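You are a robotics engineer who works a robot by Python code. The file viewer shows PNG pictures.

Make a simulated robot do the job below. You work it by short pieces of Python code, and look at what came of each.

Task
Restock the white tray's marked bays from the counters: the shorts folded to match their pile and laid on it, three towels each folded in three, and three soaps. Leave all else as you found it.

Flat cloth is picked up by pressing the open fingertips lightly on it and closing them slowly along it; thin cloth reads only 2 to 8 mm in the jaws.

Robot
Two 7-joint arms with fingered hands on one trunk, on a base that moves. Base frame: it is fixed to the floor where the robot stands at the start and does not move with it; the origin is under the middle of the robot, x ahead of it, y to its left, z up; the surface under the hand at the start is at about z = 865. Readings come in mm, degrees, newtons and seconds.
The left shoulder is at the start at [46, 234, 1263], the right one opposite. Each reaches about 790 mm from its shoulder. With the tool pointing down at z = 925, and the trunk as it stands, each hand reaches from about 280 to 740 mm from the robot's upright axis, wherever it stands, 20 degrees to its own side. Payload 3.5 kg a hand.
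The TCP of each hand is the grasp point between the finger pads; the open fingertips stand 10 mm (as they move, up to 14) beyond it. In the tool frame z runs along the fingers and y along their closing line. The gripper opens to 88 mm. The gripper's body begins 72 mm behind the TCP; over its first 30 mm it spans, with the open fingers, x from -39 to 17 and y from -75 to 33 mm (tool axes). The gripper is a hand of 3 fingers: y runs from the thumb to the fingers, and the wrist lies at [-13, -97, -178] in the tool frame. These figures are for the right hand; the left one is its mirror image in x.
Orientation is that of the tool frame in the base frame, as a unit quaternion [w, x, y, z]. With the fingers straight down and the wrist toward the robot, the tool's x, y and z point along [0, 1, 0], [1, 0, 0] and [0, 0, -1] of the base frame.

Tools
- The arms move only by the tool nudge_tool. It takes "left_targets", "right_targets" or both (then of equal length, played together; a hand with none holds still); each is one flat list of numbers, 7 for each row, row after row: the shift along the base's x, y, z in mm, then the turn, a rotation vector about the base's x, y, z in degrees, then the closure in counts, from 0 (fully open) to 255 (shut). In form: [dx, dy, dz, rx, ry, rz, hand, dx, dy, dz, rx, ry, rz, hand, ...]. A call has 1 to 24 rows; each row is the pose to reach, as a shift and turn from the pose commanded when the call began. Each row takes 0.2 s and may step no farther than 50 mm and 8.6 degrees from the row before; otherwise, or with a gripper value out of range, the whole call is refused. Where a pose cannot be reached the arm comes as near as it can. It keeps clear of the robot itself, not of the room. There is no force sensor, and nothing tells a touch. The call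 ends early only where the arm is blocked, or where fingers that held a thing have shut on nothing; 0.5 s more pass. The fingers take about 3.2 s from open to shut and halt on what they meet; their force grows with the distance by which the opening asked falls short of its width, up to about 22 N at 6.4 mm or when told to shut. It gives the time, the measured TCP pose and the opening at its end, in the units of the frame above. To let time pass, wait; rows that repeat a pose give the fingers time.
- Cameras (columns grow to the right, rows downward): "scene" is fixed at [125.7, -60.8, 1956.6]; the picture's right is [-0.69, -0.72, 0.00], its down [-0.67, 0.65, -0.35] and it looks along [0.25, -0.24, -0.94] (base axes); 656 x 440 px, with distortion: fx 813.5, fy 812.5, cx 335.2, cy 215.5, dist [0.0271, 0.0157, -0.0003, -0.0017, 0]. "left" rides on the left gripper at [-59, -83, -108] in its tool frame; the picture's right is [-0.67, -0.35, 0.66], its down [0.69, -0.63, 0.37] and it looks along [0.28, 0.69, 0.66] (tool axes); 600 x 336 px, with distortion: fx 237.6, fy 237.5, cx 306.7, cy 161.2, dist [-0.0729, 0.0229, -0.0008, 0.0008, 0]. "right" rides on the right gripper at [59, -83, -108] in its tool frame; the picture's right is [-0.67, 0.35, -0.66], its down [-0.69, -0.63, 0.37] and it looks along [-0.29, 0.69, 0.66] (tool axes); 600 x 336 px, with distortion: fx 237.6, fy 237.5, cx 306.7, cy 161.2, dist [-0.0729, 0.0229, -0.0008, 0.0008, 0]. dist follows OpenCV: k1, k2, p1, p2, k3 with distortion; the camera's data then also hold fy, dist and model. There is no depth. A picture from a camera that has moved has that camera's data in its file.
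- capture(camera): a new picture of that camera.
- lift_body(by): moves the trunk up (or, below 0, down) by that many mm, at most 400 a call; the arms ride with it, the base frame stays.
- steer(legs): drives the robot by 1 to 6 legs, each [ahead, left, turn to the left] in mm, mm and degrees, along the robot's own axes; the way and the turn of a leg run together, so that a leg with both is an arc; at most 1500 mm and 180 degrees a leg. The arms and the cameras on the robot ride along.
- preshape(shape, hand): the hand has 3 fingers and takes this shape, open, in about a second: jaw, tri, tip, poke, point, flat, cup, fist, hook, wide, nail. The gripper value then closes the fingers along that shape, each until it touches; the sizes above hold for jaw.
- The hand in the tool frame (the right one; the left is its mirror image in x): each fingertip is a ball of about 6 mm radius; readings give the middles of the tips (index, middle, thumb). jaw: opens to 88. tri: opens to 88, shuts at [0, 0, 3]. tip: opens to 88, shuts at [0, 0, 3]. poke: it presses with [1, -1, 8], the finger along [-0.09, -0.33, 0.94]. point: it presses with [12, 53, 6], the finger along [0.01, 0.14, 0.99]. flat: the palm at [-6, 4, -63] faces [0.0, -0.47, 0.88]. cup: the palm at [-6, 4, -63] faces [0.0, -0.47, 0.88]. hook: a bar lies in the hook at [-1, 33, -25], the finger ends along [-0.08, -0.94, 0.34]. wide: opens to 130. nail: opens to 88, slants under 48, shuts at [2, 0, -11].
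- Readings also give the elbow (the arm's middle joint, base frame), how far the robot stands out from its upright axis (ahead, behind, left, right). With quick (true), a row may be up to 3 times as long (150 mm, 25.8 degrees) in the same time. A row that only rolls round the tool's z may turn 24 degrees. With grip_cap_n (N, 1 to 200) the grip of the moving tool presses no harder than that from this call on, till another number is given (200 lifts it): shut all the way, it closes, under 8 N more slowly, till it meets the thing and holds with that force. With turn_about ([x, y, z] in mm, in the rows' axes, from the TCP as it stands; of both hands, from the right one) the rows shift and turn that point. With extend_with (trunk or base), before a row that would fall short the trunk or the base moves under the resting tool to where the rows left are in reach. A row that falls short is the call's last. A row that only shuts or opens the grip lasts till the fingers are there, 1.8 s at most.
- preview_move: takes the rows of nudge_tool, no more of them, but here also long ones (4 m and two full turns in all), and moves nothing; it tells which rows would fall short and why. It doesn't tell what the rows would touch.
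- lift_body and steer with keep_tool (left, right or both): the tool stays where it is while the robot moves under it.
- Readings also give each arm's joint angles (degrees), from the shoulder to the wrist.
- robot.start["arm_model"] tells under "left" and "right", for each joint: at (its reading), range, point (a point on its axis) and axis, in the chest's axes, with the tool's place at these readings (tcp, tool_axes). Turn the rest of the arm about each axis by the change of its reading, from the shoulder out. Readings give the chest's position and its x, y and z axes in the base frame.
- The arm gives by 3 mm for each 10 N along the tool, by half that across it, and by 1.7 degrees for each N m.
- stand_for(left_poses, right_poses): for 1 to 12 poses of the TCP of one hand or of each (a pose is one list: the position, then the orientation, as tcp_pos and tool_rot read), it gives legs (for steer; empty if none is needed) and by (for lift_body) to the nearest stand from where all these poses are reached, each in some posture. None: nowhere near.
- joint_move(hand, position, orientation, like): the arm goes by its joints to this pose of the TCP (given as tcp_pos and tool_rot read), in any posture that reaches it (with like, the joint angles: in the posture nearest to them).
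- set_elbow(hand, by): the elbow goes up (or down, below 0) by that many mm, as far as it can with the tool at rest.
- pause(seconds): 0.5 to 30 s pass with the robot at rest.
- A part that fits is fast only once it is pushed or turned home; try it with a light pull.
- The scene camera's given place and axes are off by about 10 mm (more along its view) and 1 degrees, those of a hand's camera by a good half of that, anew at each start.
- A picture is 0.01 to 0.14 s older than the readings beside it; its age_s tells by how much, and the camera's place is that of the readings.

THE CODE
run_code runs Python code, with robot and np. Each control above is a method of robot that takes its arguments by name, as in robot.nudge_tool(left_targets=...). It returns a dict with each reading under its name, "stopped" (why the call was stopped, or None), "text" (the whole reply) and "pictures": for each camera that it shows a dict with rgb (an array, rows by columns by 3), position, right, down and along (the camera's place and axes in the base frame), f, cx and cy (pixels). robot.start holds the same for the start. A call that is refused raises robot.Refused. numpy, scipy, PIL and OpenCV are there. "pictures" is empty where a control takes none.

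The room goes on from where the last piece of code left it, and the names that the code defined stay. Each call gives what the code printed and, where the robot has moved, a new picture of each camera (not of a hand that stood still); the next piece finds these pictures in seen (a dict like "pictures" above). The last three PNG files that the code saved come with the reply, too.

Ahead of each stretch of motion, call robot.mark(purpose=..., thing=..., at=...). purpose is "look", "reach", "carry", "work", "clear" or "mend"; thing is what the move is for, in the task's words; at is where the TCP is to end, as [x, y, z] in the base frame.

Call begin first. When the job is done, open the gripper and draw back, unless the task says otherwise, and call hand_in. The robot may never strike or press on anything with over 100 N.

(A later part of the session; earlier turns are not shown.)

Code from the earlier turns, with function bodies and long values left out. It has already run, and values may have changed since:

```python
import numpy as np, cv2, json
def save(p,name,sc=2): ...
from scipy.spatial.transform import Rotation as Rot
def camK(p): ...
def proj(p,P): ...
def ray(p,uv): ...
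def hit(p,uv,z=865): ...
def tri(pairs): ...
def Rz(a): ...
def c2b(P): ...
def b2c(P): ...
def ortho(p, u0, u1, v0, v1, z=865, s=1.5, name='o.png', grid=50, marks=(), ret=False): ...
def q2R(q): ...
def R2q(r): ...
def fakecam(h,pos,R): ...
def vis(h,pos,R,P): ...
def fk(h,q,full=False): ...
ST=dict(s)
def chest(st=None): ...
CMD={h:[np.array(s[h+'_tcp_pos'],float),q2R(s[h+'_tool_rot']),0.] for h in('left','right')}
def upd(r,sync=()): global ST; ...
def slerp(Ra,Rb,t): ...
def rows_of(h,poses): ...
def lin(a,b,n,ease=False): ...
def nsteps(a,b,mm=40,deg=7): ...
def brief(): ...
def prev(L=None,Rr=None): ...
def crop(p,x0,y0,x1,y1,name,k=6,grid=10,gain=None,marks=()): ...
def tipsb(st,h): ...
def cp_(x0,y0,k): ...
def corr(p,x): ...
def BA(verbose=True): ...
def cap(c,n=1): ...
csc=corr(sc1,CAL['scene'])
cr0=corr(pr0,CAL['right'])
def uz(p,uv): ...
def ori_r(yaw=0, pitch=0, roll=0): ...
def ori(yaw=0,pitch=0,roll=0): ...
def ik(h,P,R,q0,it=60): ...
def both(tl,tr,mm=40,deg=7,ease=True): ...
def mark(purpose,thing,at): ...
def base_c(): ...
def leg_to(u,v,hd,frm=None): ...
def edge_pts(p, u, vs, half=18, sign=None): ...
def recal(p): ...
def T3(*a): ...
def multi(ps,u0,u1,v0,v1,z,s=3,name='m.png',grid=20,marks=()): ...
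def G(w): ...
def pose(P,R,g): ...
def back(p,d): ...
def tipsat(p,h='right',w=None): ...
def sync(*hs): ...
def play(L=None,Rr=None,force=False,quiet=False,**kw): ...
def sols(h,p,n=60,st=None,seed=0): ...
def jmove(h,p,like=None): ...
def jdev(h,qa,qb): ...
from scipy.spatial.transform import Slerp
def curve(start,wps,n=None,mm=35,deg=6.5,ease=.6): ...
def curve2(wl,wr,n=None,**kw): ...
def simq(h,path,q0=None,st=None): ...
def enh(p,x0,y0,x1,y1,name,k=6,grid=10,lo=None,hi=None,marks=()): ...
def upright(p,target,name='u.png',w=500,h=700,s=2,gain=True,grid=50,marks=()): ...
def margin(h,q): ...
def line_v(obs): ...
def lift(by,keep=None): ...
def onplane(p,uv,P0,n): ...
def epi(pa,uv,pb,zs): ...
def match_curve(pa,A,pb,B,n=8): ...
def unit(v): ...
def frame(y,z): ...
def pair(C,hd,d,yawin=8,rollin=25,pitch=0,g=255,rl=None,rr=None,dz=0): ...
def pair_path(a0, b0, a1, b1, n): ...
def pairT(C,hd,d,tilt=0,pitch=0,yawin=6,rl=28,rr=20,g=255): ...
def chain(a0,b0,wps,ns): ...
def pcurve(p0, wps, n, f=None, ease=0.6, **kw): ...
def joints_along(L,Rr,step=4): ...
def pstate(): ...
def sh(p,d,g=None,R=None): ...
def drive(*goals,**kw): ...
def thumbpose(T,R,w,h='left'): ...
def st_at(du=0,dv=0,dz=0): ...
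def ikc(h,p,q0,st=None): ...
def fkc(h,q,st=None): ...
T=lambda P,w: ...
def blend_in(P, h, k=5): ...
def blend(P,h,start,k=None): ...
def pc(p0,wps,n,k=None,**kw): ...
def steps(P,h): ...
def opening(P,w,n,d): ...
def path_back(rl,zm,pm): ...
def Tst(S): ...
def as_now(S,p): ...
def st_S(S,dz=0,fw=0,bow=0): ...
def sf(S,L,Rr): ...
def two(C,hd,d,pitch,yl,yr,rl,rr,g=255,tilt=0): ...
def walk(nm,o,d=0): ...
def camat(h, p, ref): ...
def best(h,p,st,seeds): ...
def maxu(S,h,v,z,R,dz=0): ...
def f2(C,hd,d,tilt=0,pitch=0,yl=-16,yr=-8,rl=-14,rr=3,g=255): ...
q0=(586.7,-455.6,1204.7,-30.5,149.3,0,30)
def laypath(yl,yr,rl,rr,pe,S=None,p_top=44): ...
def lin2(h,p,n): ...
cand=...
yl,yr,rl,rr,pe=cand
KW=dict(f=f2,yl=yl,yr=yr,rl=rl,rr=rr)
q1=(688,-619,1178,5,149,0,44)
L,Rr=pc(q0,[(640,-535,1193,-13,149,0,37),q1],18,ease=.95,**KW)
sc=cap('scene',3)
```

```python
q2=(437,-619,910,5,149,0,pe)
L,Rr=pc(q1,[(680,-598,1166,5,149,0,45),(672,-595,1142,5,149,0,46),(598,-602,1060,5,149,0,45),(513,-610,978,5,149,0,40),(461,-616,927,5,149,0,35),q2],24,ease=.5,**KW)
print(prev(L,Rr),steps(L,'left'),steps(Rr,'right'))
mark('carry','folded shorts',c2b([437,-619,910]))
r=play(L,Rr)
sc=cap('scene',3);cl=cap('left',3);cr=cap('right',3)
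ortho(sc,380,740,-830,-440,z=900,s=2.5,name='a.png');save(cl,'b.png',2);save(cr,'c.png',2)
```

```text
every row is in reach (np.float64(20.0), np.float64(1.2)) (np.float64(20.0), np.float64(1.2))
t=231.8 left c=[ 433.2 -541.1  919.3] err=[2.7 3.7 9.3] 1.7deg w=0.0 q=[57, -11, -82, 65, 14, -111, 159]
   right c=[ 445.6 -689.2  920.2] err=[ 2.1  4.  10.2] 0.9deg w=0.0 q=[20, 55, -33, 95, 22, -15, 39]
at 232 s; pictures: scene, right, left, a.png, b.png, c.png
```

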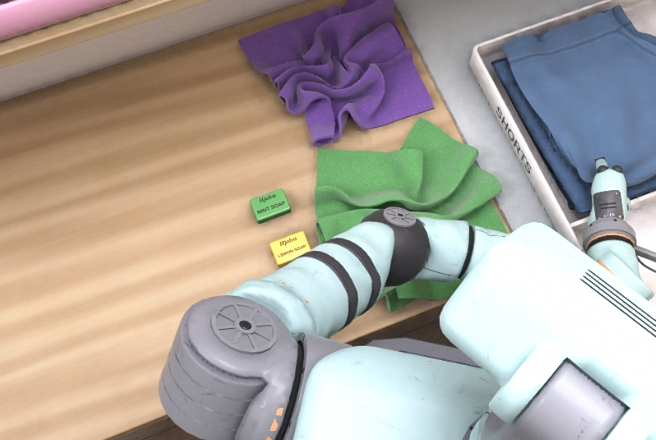

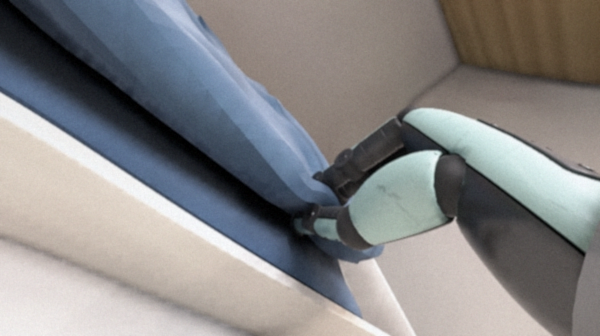

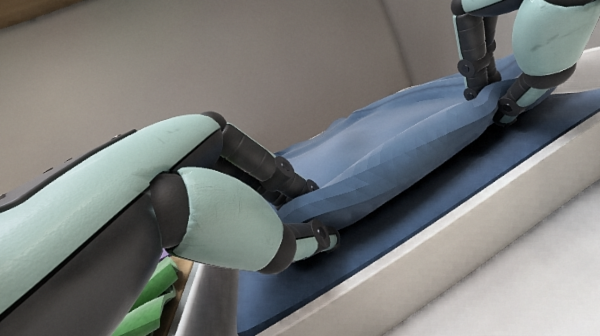

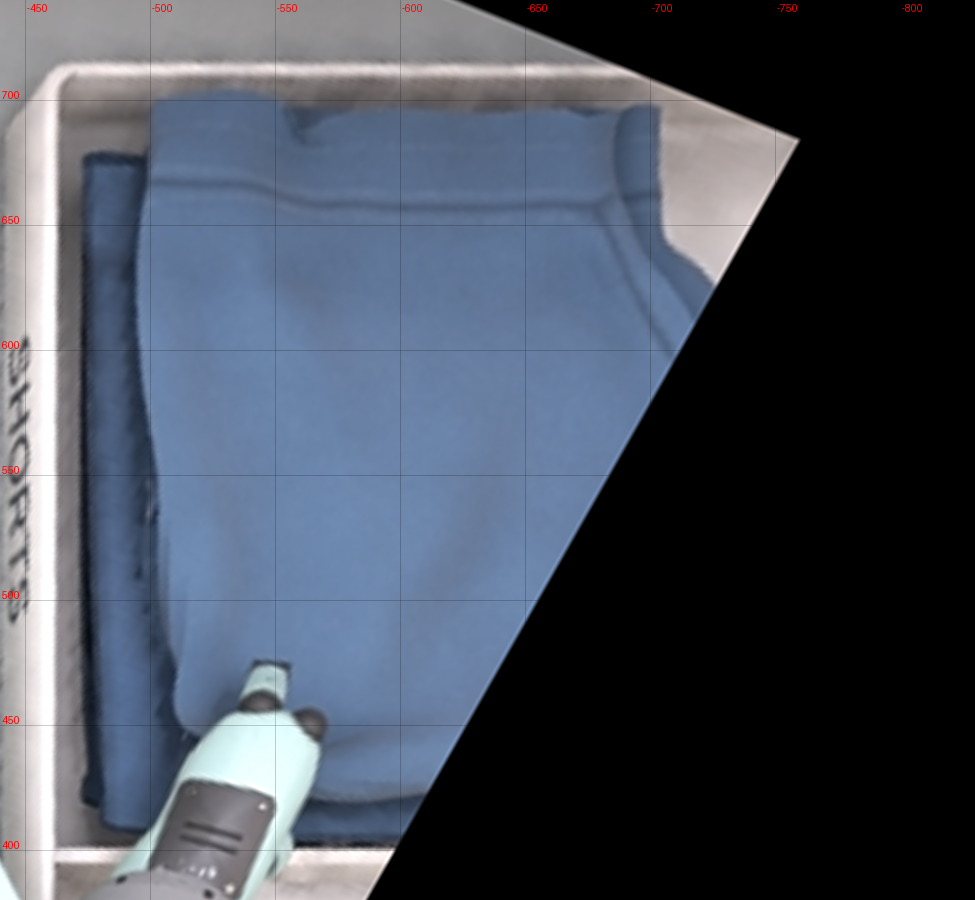

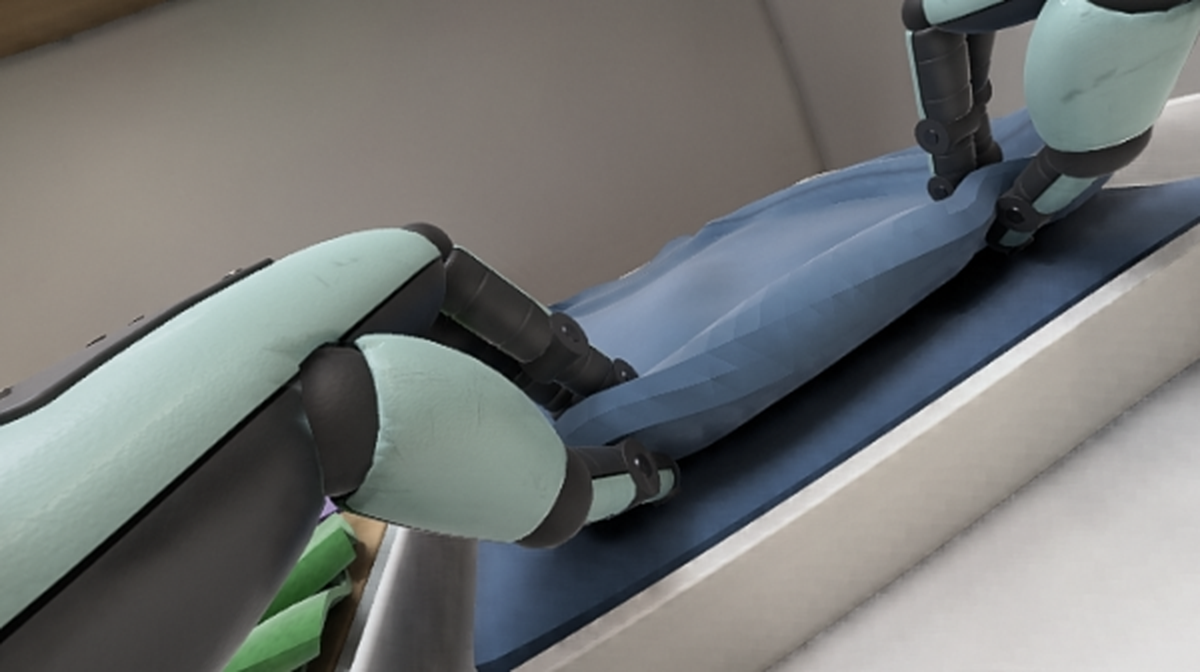

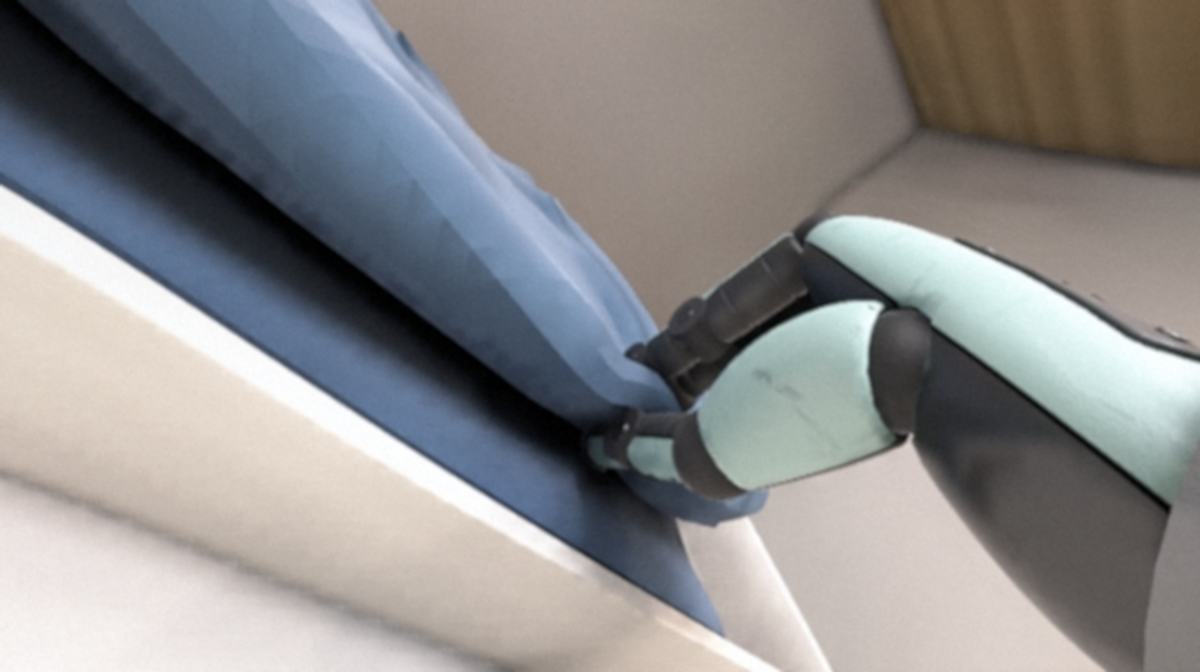

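```python
print(r['text'])
for h in('left','right'):
    print(h,[np.round(b2c(t),1) for t in tipsb(ST,h)]);print(np.round(fkc(h,ST[h+'_joint angles'])[2]).tolist())
print(b2c(cl['position']),b2c(cr['position']))
print('pile corner',T3((cl,(239,334)),(csc,(569,207))))
m=match_curve(cl,[(260,324),(350,277),(450,216),(590,112)],cr,[(0,88),(100,150),(200,213),(300,277),(360,317)],n=6);print(np.round(b2c(m[:,:3])),m[:,3].round(1))
```

```text
clock: 231.8
left_tcp_pos: [193.2, -665.7, 919.3]
left_tool_rot: [0.341, 0.84, 0.419, -0.051]
left_grip_width: 0.0
left_shape: jaw
left_fingertips: [[-5.3, 5.4, 3.5], [9.6, 8.5, 5.4], [1.4, -11.8, 3.1]]
left_joint angles: [57.1, -10.6, -81.7, 65.4, 14.2, -110.9, 158.7]
left_elbow: [307.0, -330.0, 1064.0]
right_tcp_pos: [147.9, -807.3, 920.2]
right_tool_rot: [0.27, 0.842, 0.453, 0.112]
right_grip_width: 0.0
right_shape: jaw
right_fingertips: [[4.8, 3.9, 3.7], [-9.7, 4.8, 6.3], [1.0, -11.8, 2.6]]
right_joint angles: [20.3, 54.6, -33.4, 94.6, 22.5, -15.1, 39.3]
right_elbow: [-244.0, -564.0, 1074.0]
left joints allow a turn about the tool's z of: [200.0, 0.0]
right joints allow a turn about the tool's z of: [50.0, -270.0]
trunk travel left (down, up): [-319.0, 136.0]
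robot x, y, heading: [71.2, -192.4, -56.1]
stands out: [580.0, 250.0, 320.0, 540.0]
chest position: [63.3, -176.7, 1244.2]
chest axes: [[0.5604, -0.8267, -0.0493], [0.8277, 0.5612, -0.0024], [0.0297, -0.0394, 0.9988]]
left [array([ 437.5, -547.9,  921.5]), array([ 445.9, -536.3,  916.1]), array([ 425.1, -540.2,  910.2])]
[[253.0, -14.0, 1243.0], [303.0, 31.0, 1250.0], [342.0, -27.0, 1194.0], [410.0, -182.0, 1064.0], [382.0, -268.0, 1032.0], [280.0, -431.0, 1001.0], [326.0, -456.0, 985.0]]
right [array([ 451.7, -685.7,  919. ]), array([ 450.9, -700.4,  918.2]), array([ 437.5, -687. ,  911.4])]
[[63.0, -303.0, 1244.0], [32.0, -362.0, 1245.0], [11.0, -435.0, 1196.0], [-10.0, -610.0, 1077.0], [76.0, -641.0, 1047.0], [267.0, -657.0, 1017.0], [318.0, -669.0, 999.0]]
[ 318.2 -533.3  980.2] [ 336.2 -599.8  955.6]
pile corner (array([ 425.4, -478.5,  889.1]), array([0.6, 0.6]))
[[ 701. -376.  647.]
 [ 500. -528.  816.]
 [ 410. -569.  895.]
 [ 385. -591.  917.]
 [ 387. -629.  917.]
 [ 412. -718.  897.]] [67.7  9.1  1.9  0.   0.   0.1]
at 232 s; pictures: none, as the robot has not moved
```

```python
q3=(434,-604,925,5,149,0,pe)
L,Rr=pc(q2,[(438,-615,923,5,149,0,pe),q3],5,**KW)
print(prev(L,Rr))
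mark('carry','folded shorts',c2b(q3[:3]))
r=play(L,Rr)
sc=cap('scene',3);cl=cap('left',3);cr=cap('right',3)
ortho(sc,380,740,-830,-440,z=915,s=2.5,name='a.png');save(cl,'b.png',2);save(cr,'c.png',2)
print(b2c(ST['chest position']),base_c())
```

```text
every row is in reach
t=235.7 left c=[ 426.9 -531.   926. ] err=[-0.6 -1.2  1. ] 0.3deg w=0.0 q=[56, -8, -81, 73, 16, -115, 159]
   right c=[ 439.  -679.1  926.6] err=[-1.5 -0.9  1.6] 0.3deg w=0.0 q=[18, 55, -31, 100, 23, -20, 41]
[ 125.8 -145.2 1244.1] (np.float64(139.13135124209353), np.float64(-150.6221667004867), np.float64(-33.6))
at 236 s; pictures: scene, right, left, a.png, b.png, c.png
```

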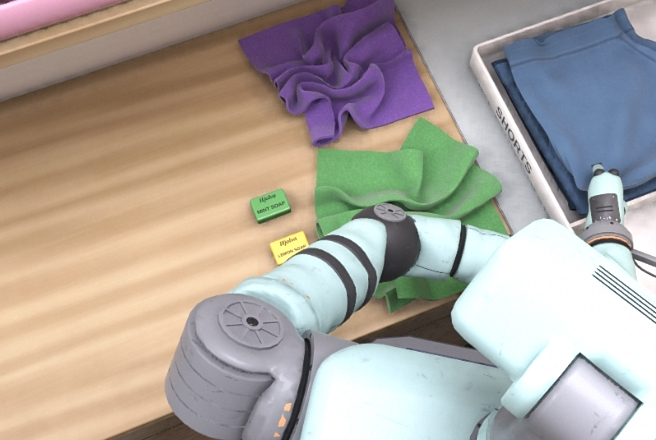

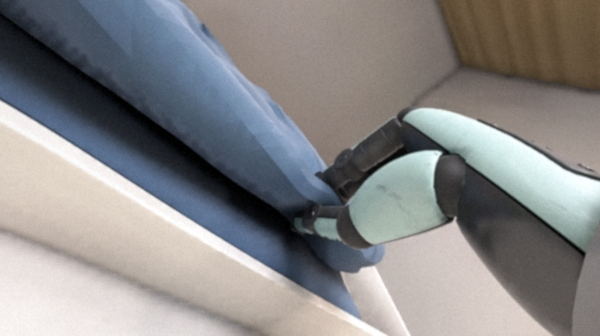

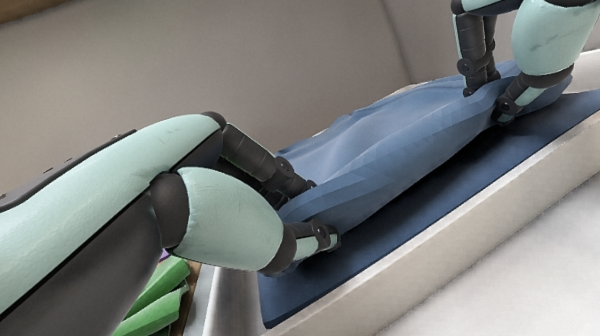

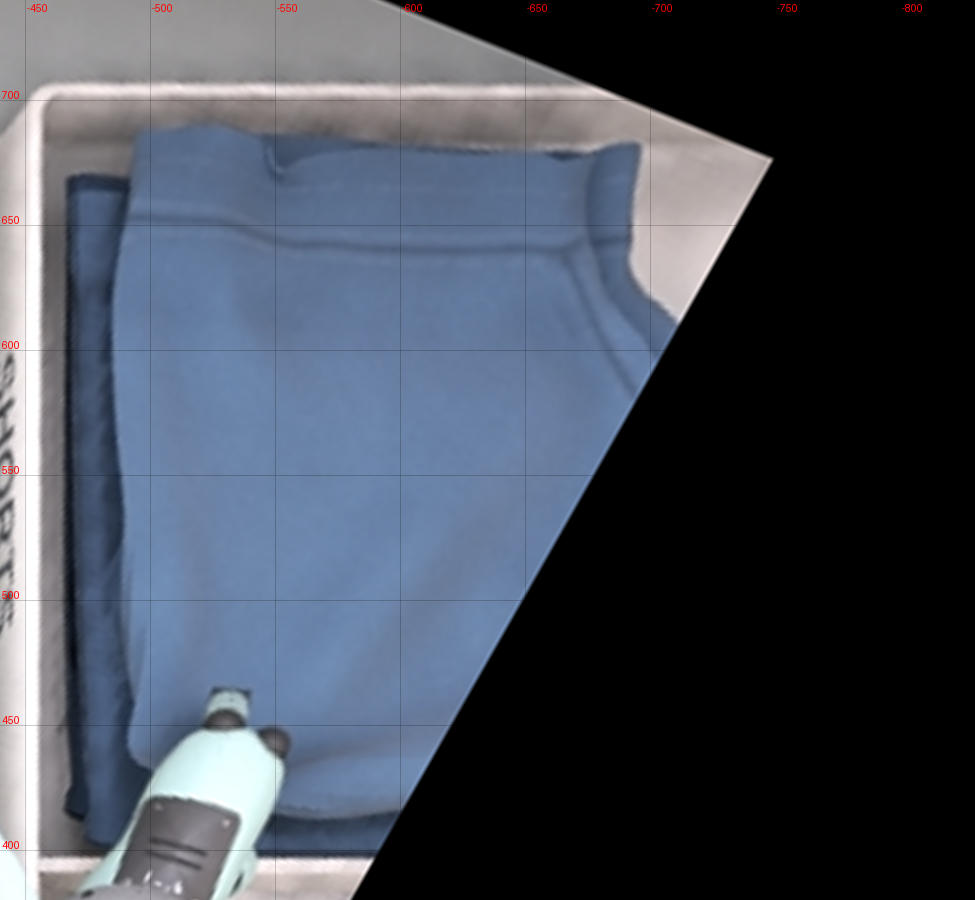

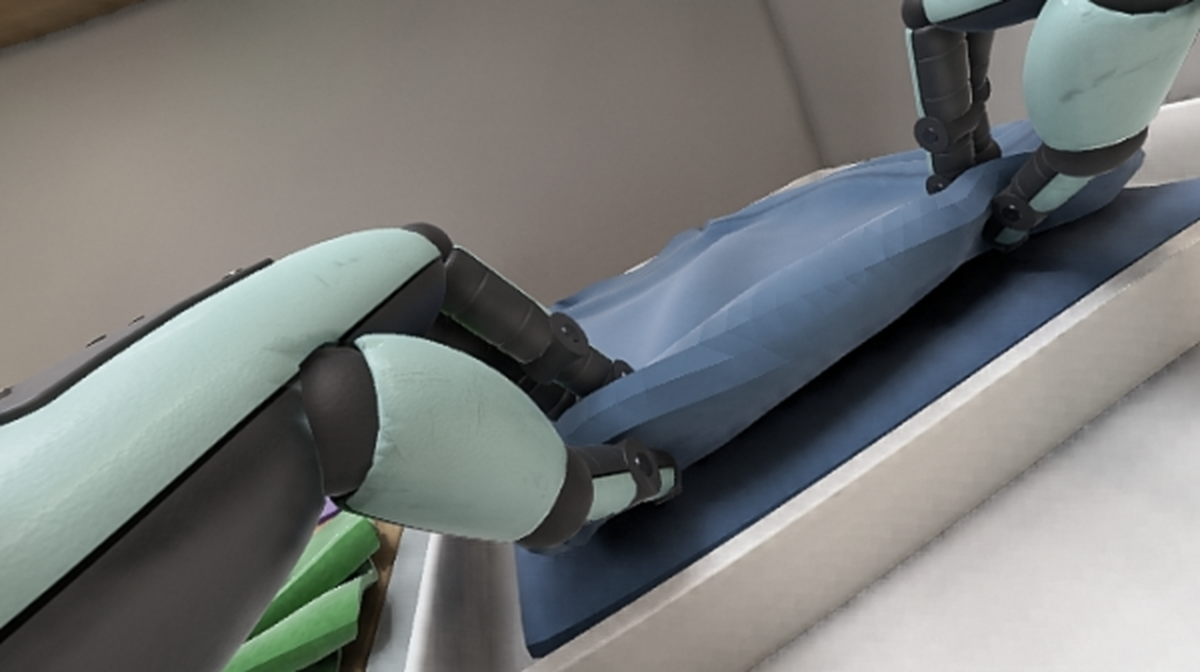

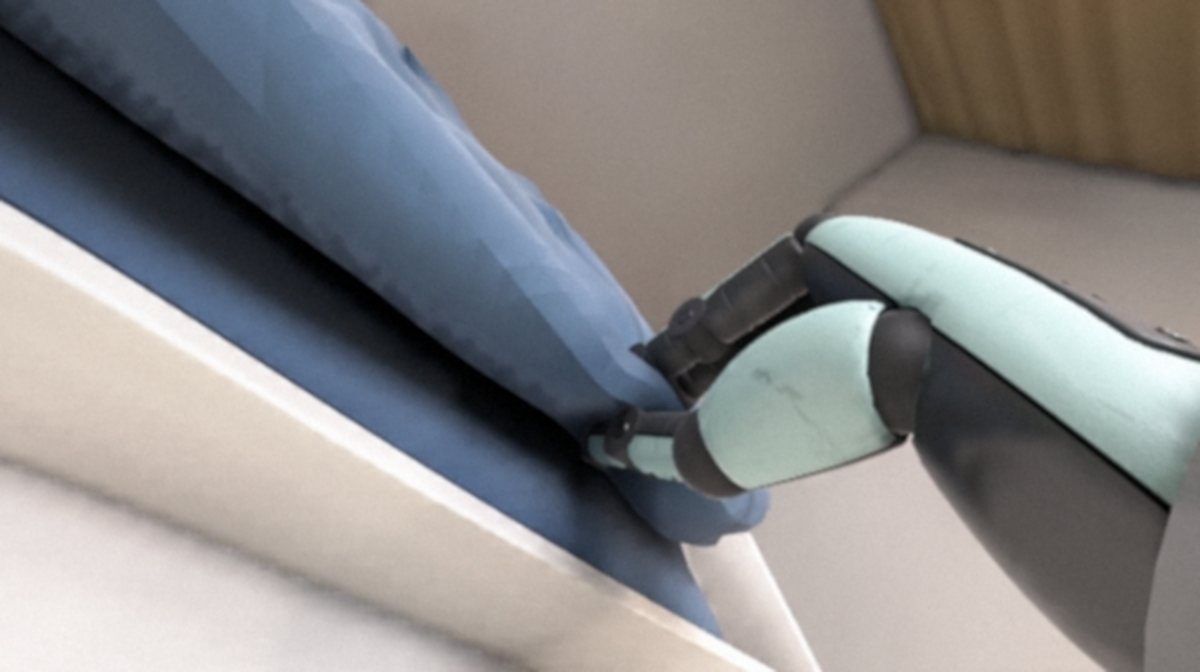

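```python
def rel(h):
    P=CMD[h];y=b2c(P[1].as_matrix()[:,1]);yh=np.r_[y[:2],0]/np.linalg.norm(y[:2])
    a=opening(P,52,9,-yh*7+[0,0,11])
    b=curve(a[-1],[sh(a[-1],-yh*20+[0,0,16]),sh(a[-1],-yh*32+[0,0,70],R=ori(-25,14,-18) if h=='left' else ori(-18,14,-3))],n=7,ease=.4)
    return a+b
L,Rr=rel('left'),rel('right')
print(prev(L,Rr),steps(L,'left'),steps(Rr,'right'))
mark('clear','folded shorts',(L[-1][0]+Rr[-1][0])/2)
r=play(L,Rr)
sc=cap('scene',3);cl=cap('left',3);cr=cap('right',3)
ortho(sc,380,740,-830,-440,z=915,s=2.5,name='a.png');save(cl,'b.png',2);save(cr,'c.png',2)
```

```text
every row is in reach (np.float64(17.1), np.float64(4.4)) (np.float64(16.5), np.float64(4.3))
t=240.5 left c=[ 388.3 -525.  1006.1] err=[-0.6 -0.2  0.1] 0.3deg w=50.0 q=[70, -1, -72, 93, 52, -123, 154]
   right c=[ 401.6 -671.1 1005.9] err=[-0.5  0.3 -0.1] 0.4deg w=51.0 q=[32, 73, -37, 116, 56, -55, 56]
at 240 s; pictures: scene, right, left, a.png, b.png, c.png
```

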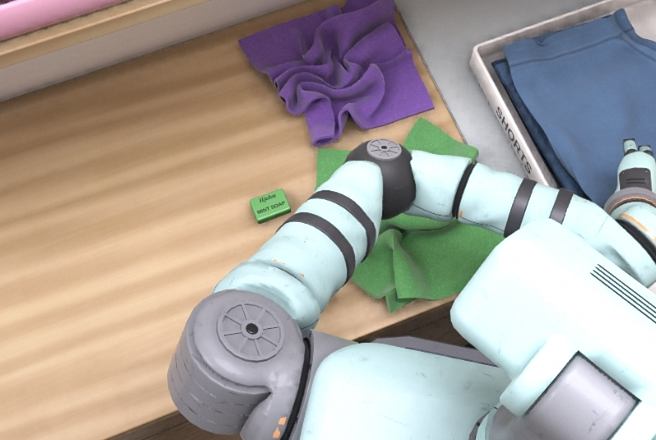

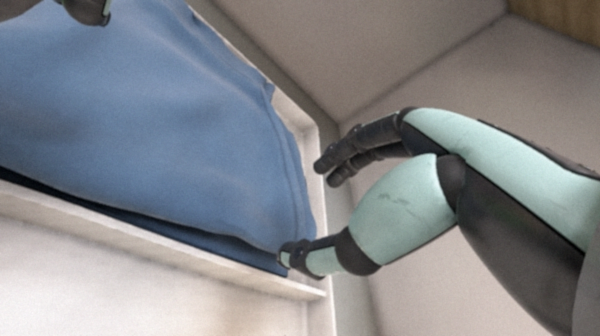

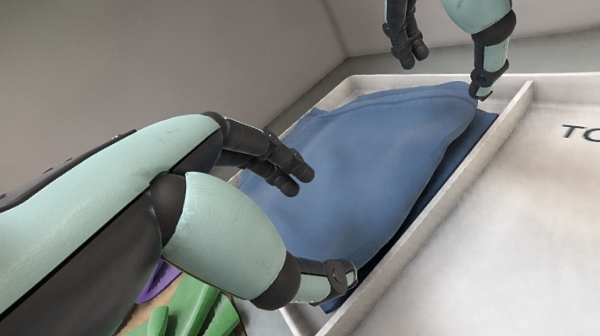

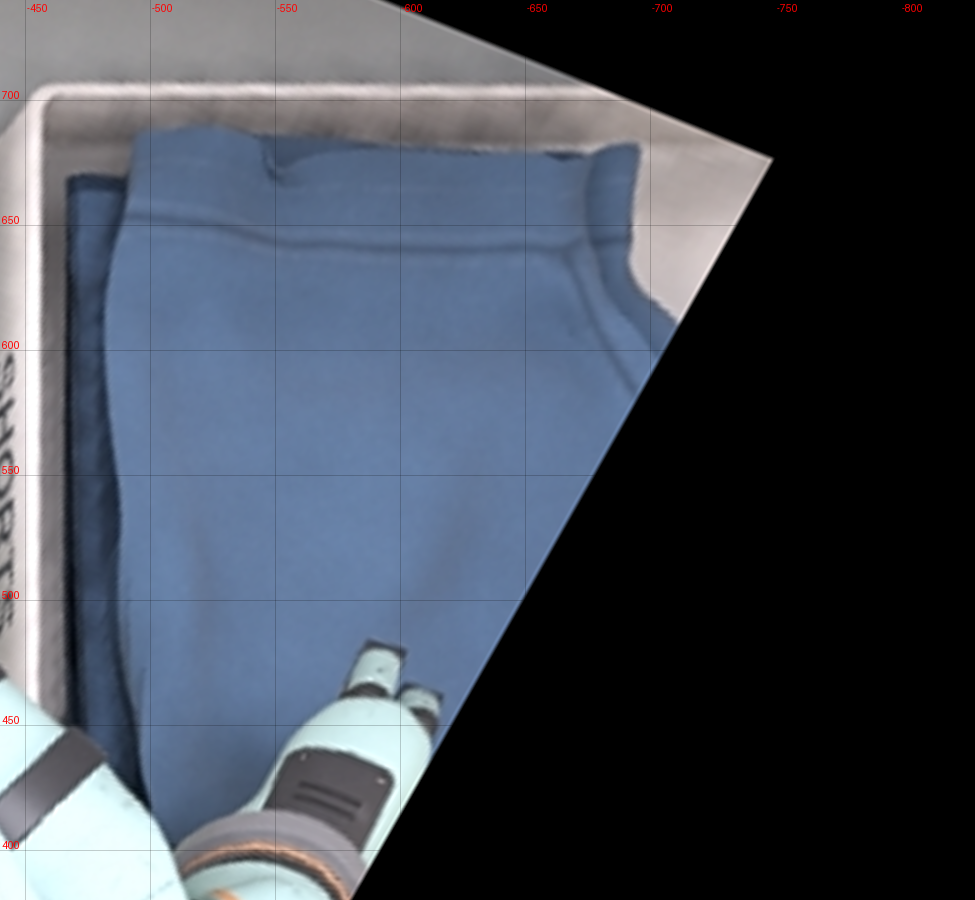

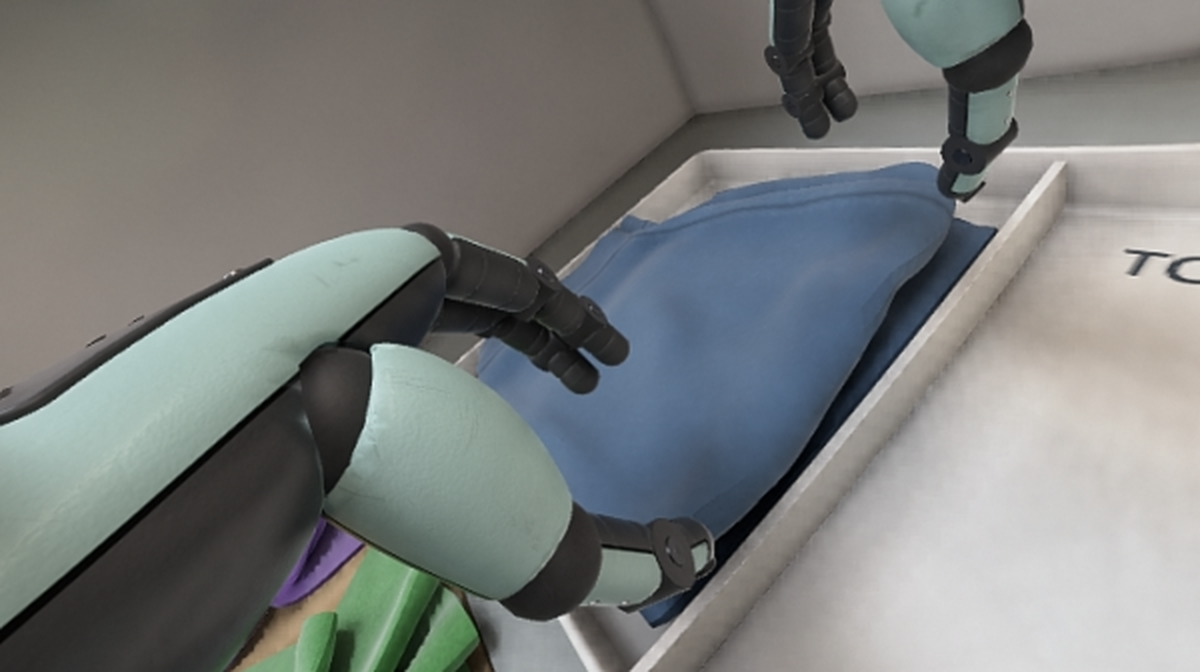

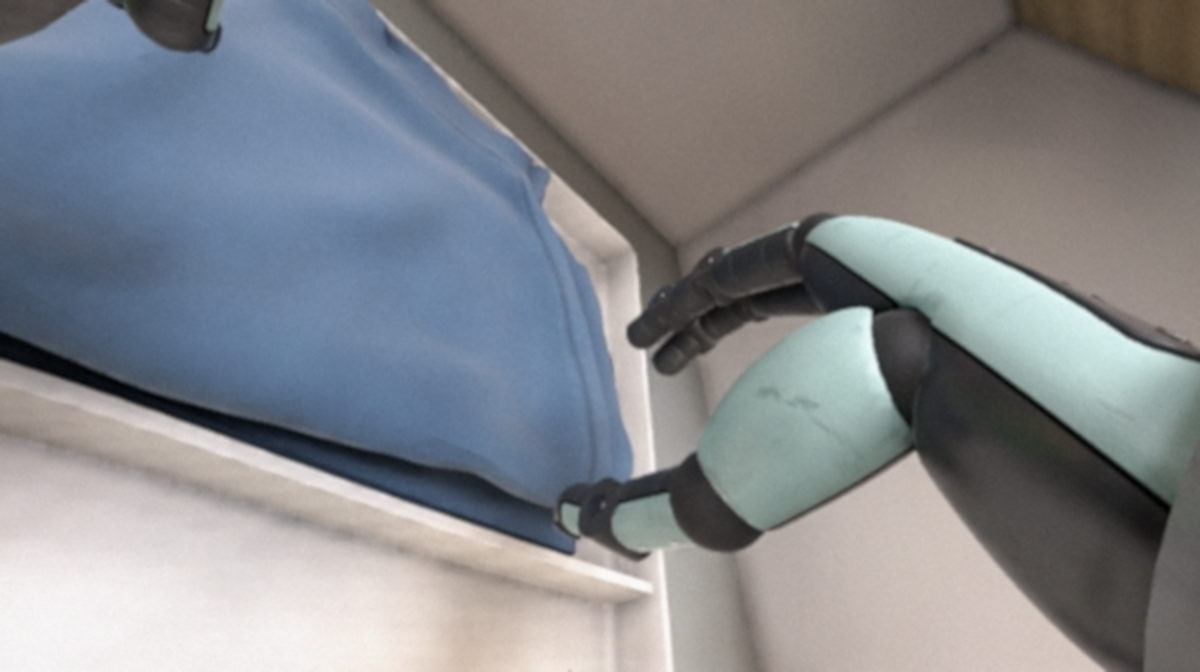

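```python
slT,srT=cl,cr
print('pile near right',T3((cl,(498,115)),(cr,(286,276))))
print('divider far top',T3((cl,(531,81)),(cr,(325,294))))
print('tray far corner rim',T3((cl,(352,75.5)),(cr,(317,123))))
print('band right corner',T3((cl,(314,108)),(cr,(275,85))))
print('room corner',T3((cl,(347,57)),(cr,(338,123))))
ortho(cl,250,740,-850,-440,z=872,s=2,name='a.png');ortho(cr,250,740,-850,-440,z=872,s=2,name='b.png')
ortho(csc,330,920,-440,0,z=870,s=2,name='c.png')
```

```text
pile near right (array([ 406. , -760.8,  893.5]), array([0.2, 0.2]))
divider far top (array([ 397.6, -820.7,  898.5]), array([0.2, 0.2]))
tray far corner rim (array([ 634.4, -769.7,  941.8]), array([2.7, 2.7]))
band right corner (array([ 659.5, -685.3,  929.7]), array([2.2, 2.2]))
room corner (array([ 847.8, -941.2,  892.4]), array([1.4, 1.4]))
at 240 s; pictures: a.png, b.png, c.png
```

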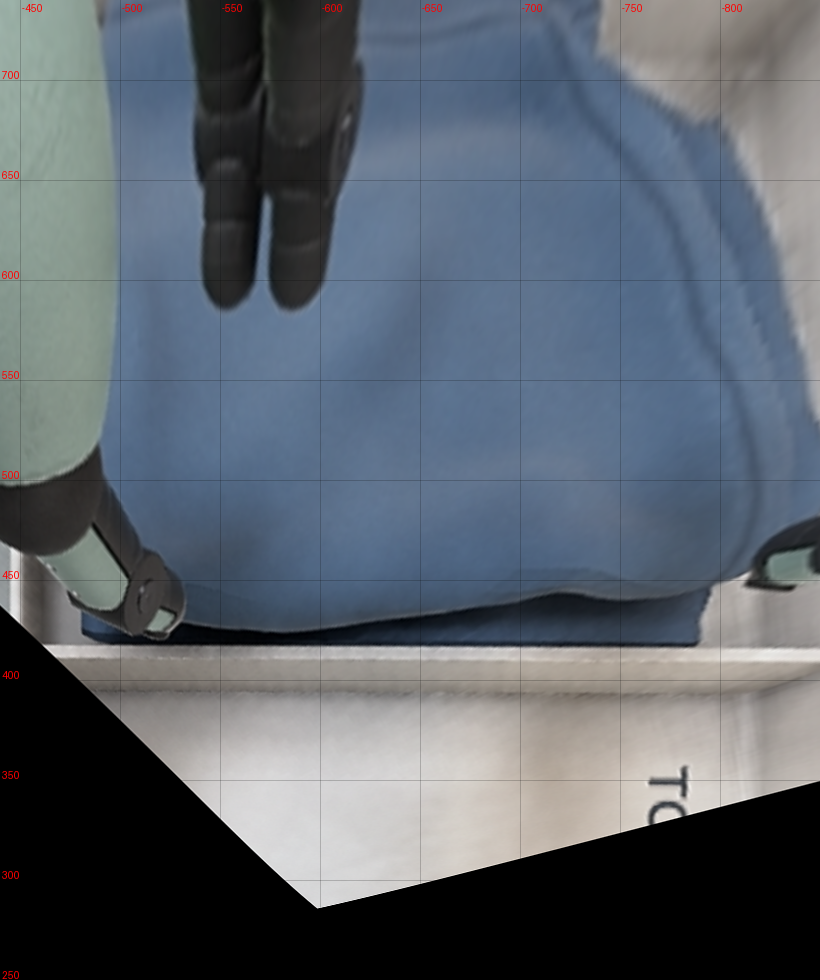

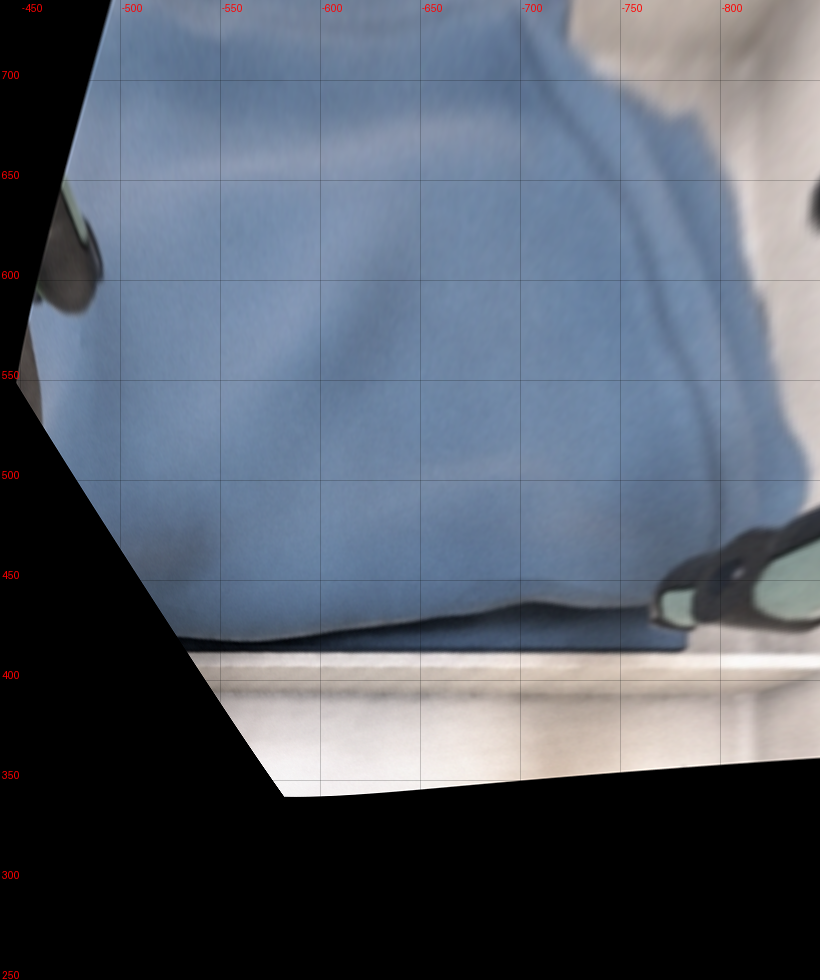

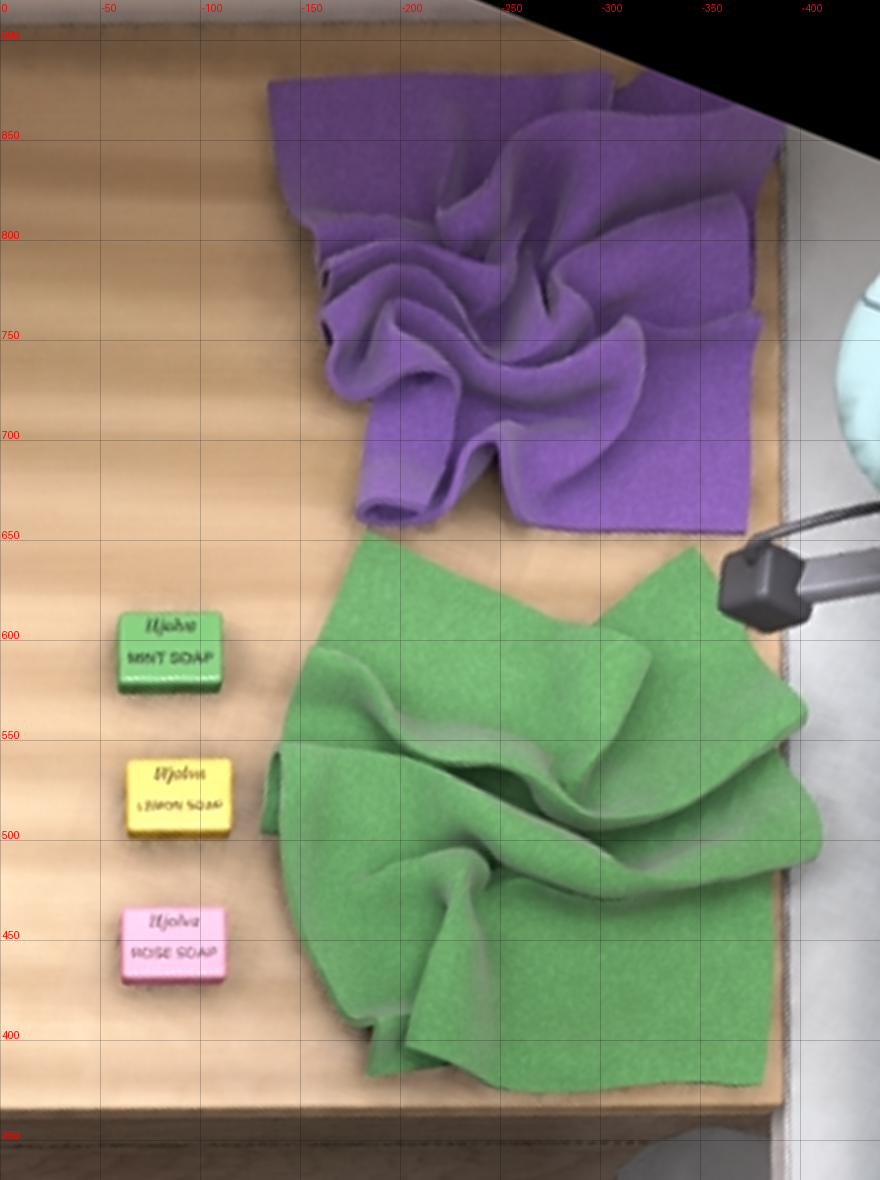

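```python
print(b2c(cr0['position']))
save(cr0,'a.png',2.3)
crop(csc,300,200,440,330,'b.png',k=8,grid=10)
crop(csc,225,0,445,160,'c.png',k=6,grid=10)
```

```text
[ 387.3 -217.3 1179.8]
at 240 s; pictures: a.png, b.png, c.png
```

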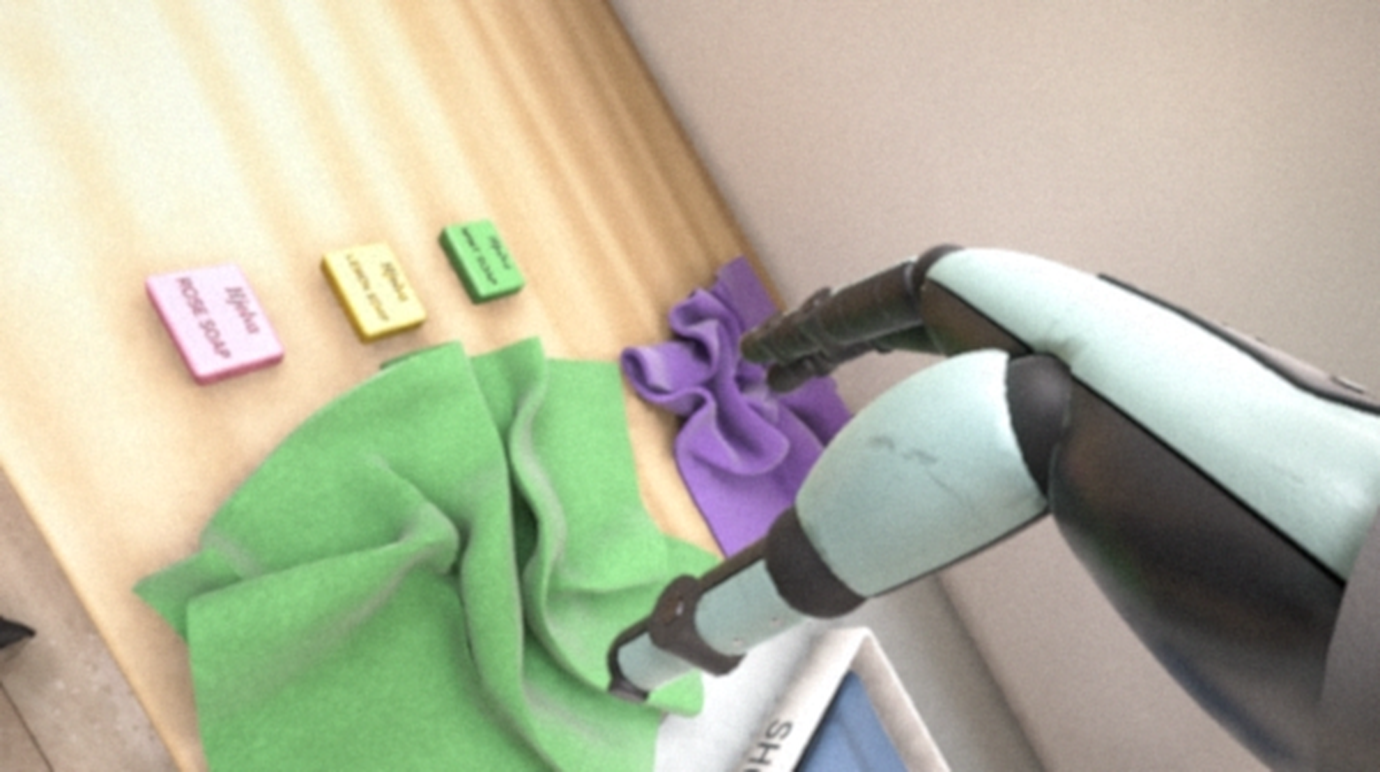

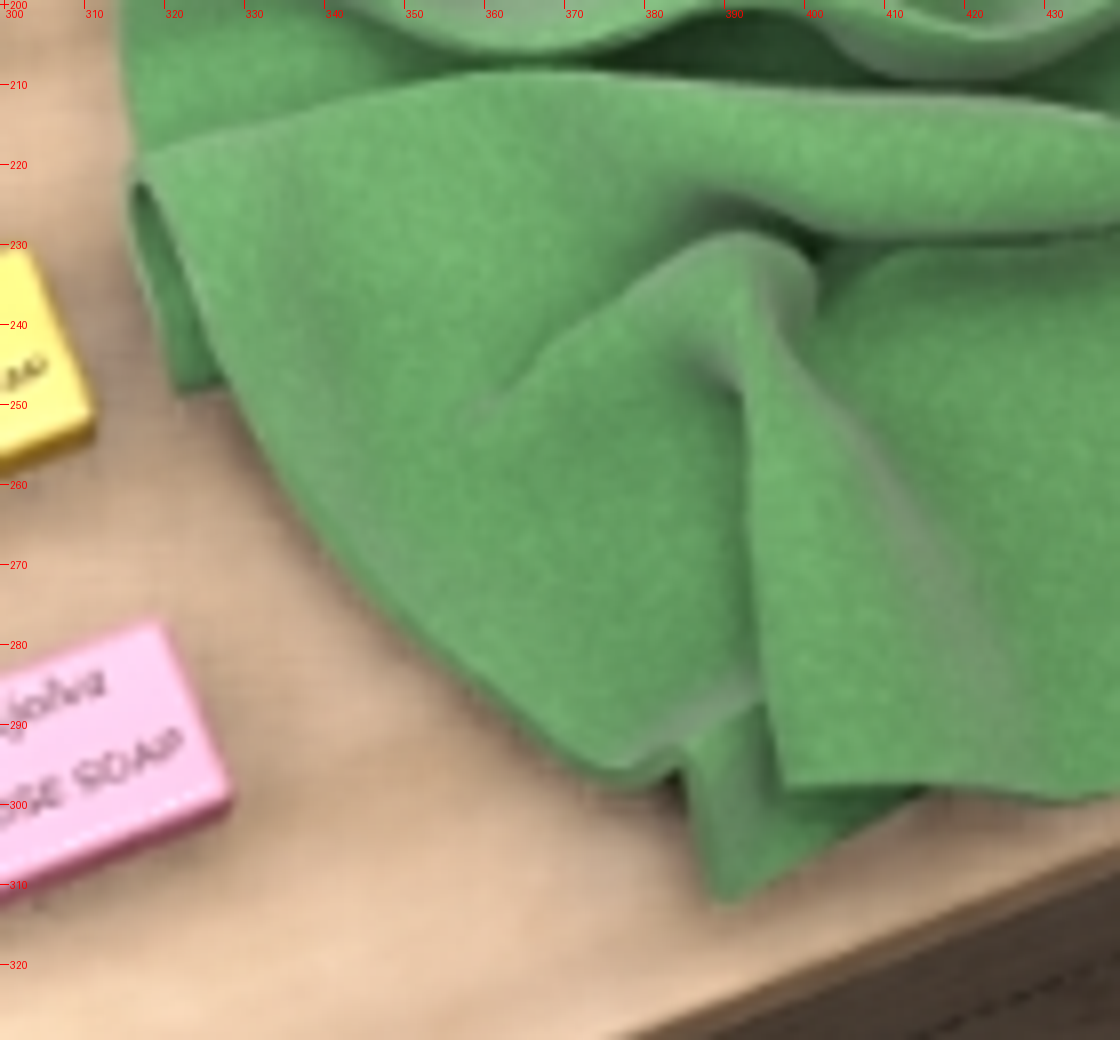

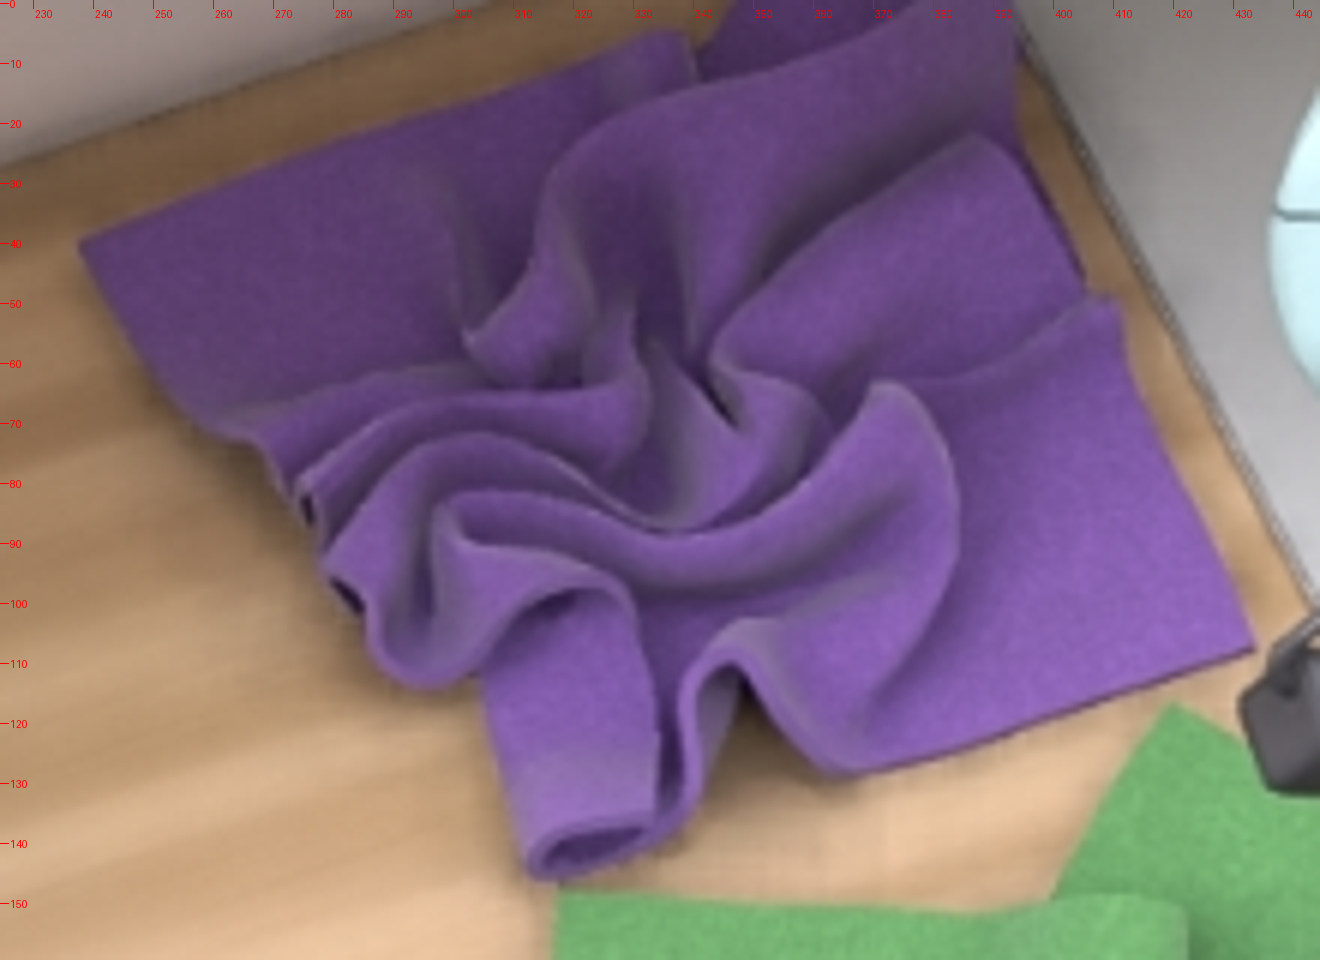

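```python
crop(csc,305,135,365,185,'a.png',k=14,grid=5);crop(csc,390,105,450,160,'b.png',k=14,grid=5)
HT=866
def on(p,pts,z=868): return b2c(hit(p,np.array(pts,float),z))
print(on(csc,[(317.5,148),(316.5,183),(398,149.5),(419.5,117),(400,148),(468,146)]).round(1))
print('cr0',on(cr0,[(269,157.5),(239,156),(278,219)]).round(1))
print(T3((csc,(317.5,148)),(cr0,(269,157.5))))
```

```text
[[ 656.  -183.3  868. ]
 [ 603.  -161.1  868. ]
 [ 609.  -294.3  868. ]
 [ 647.5 -346.5  868. ]
 [ 610.2 -298.1  868. ]
 [ 575.5 -394.1  868. ]]
cr0 [[ 659.  -183.1  868. ]
 [ 606.2 -161.4  868. ]
 [ 612.5 -278.3  868. ]]
(array([ 654.2, -183.1,  872.8]), array([0.7, 0.7]))
at 240 s; pictures: a.png, b.png
```

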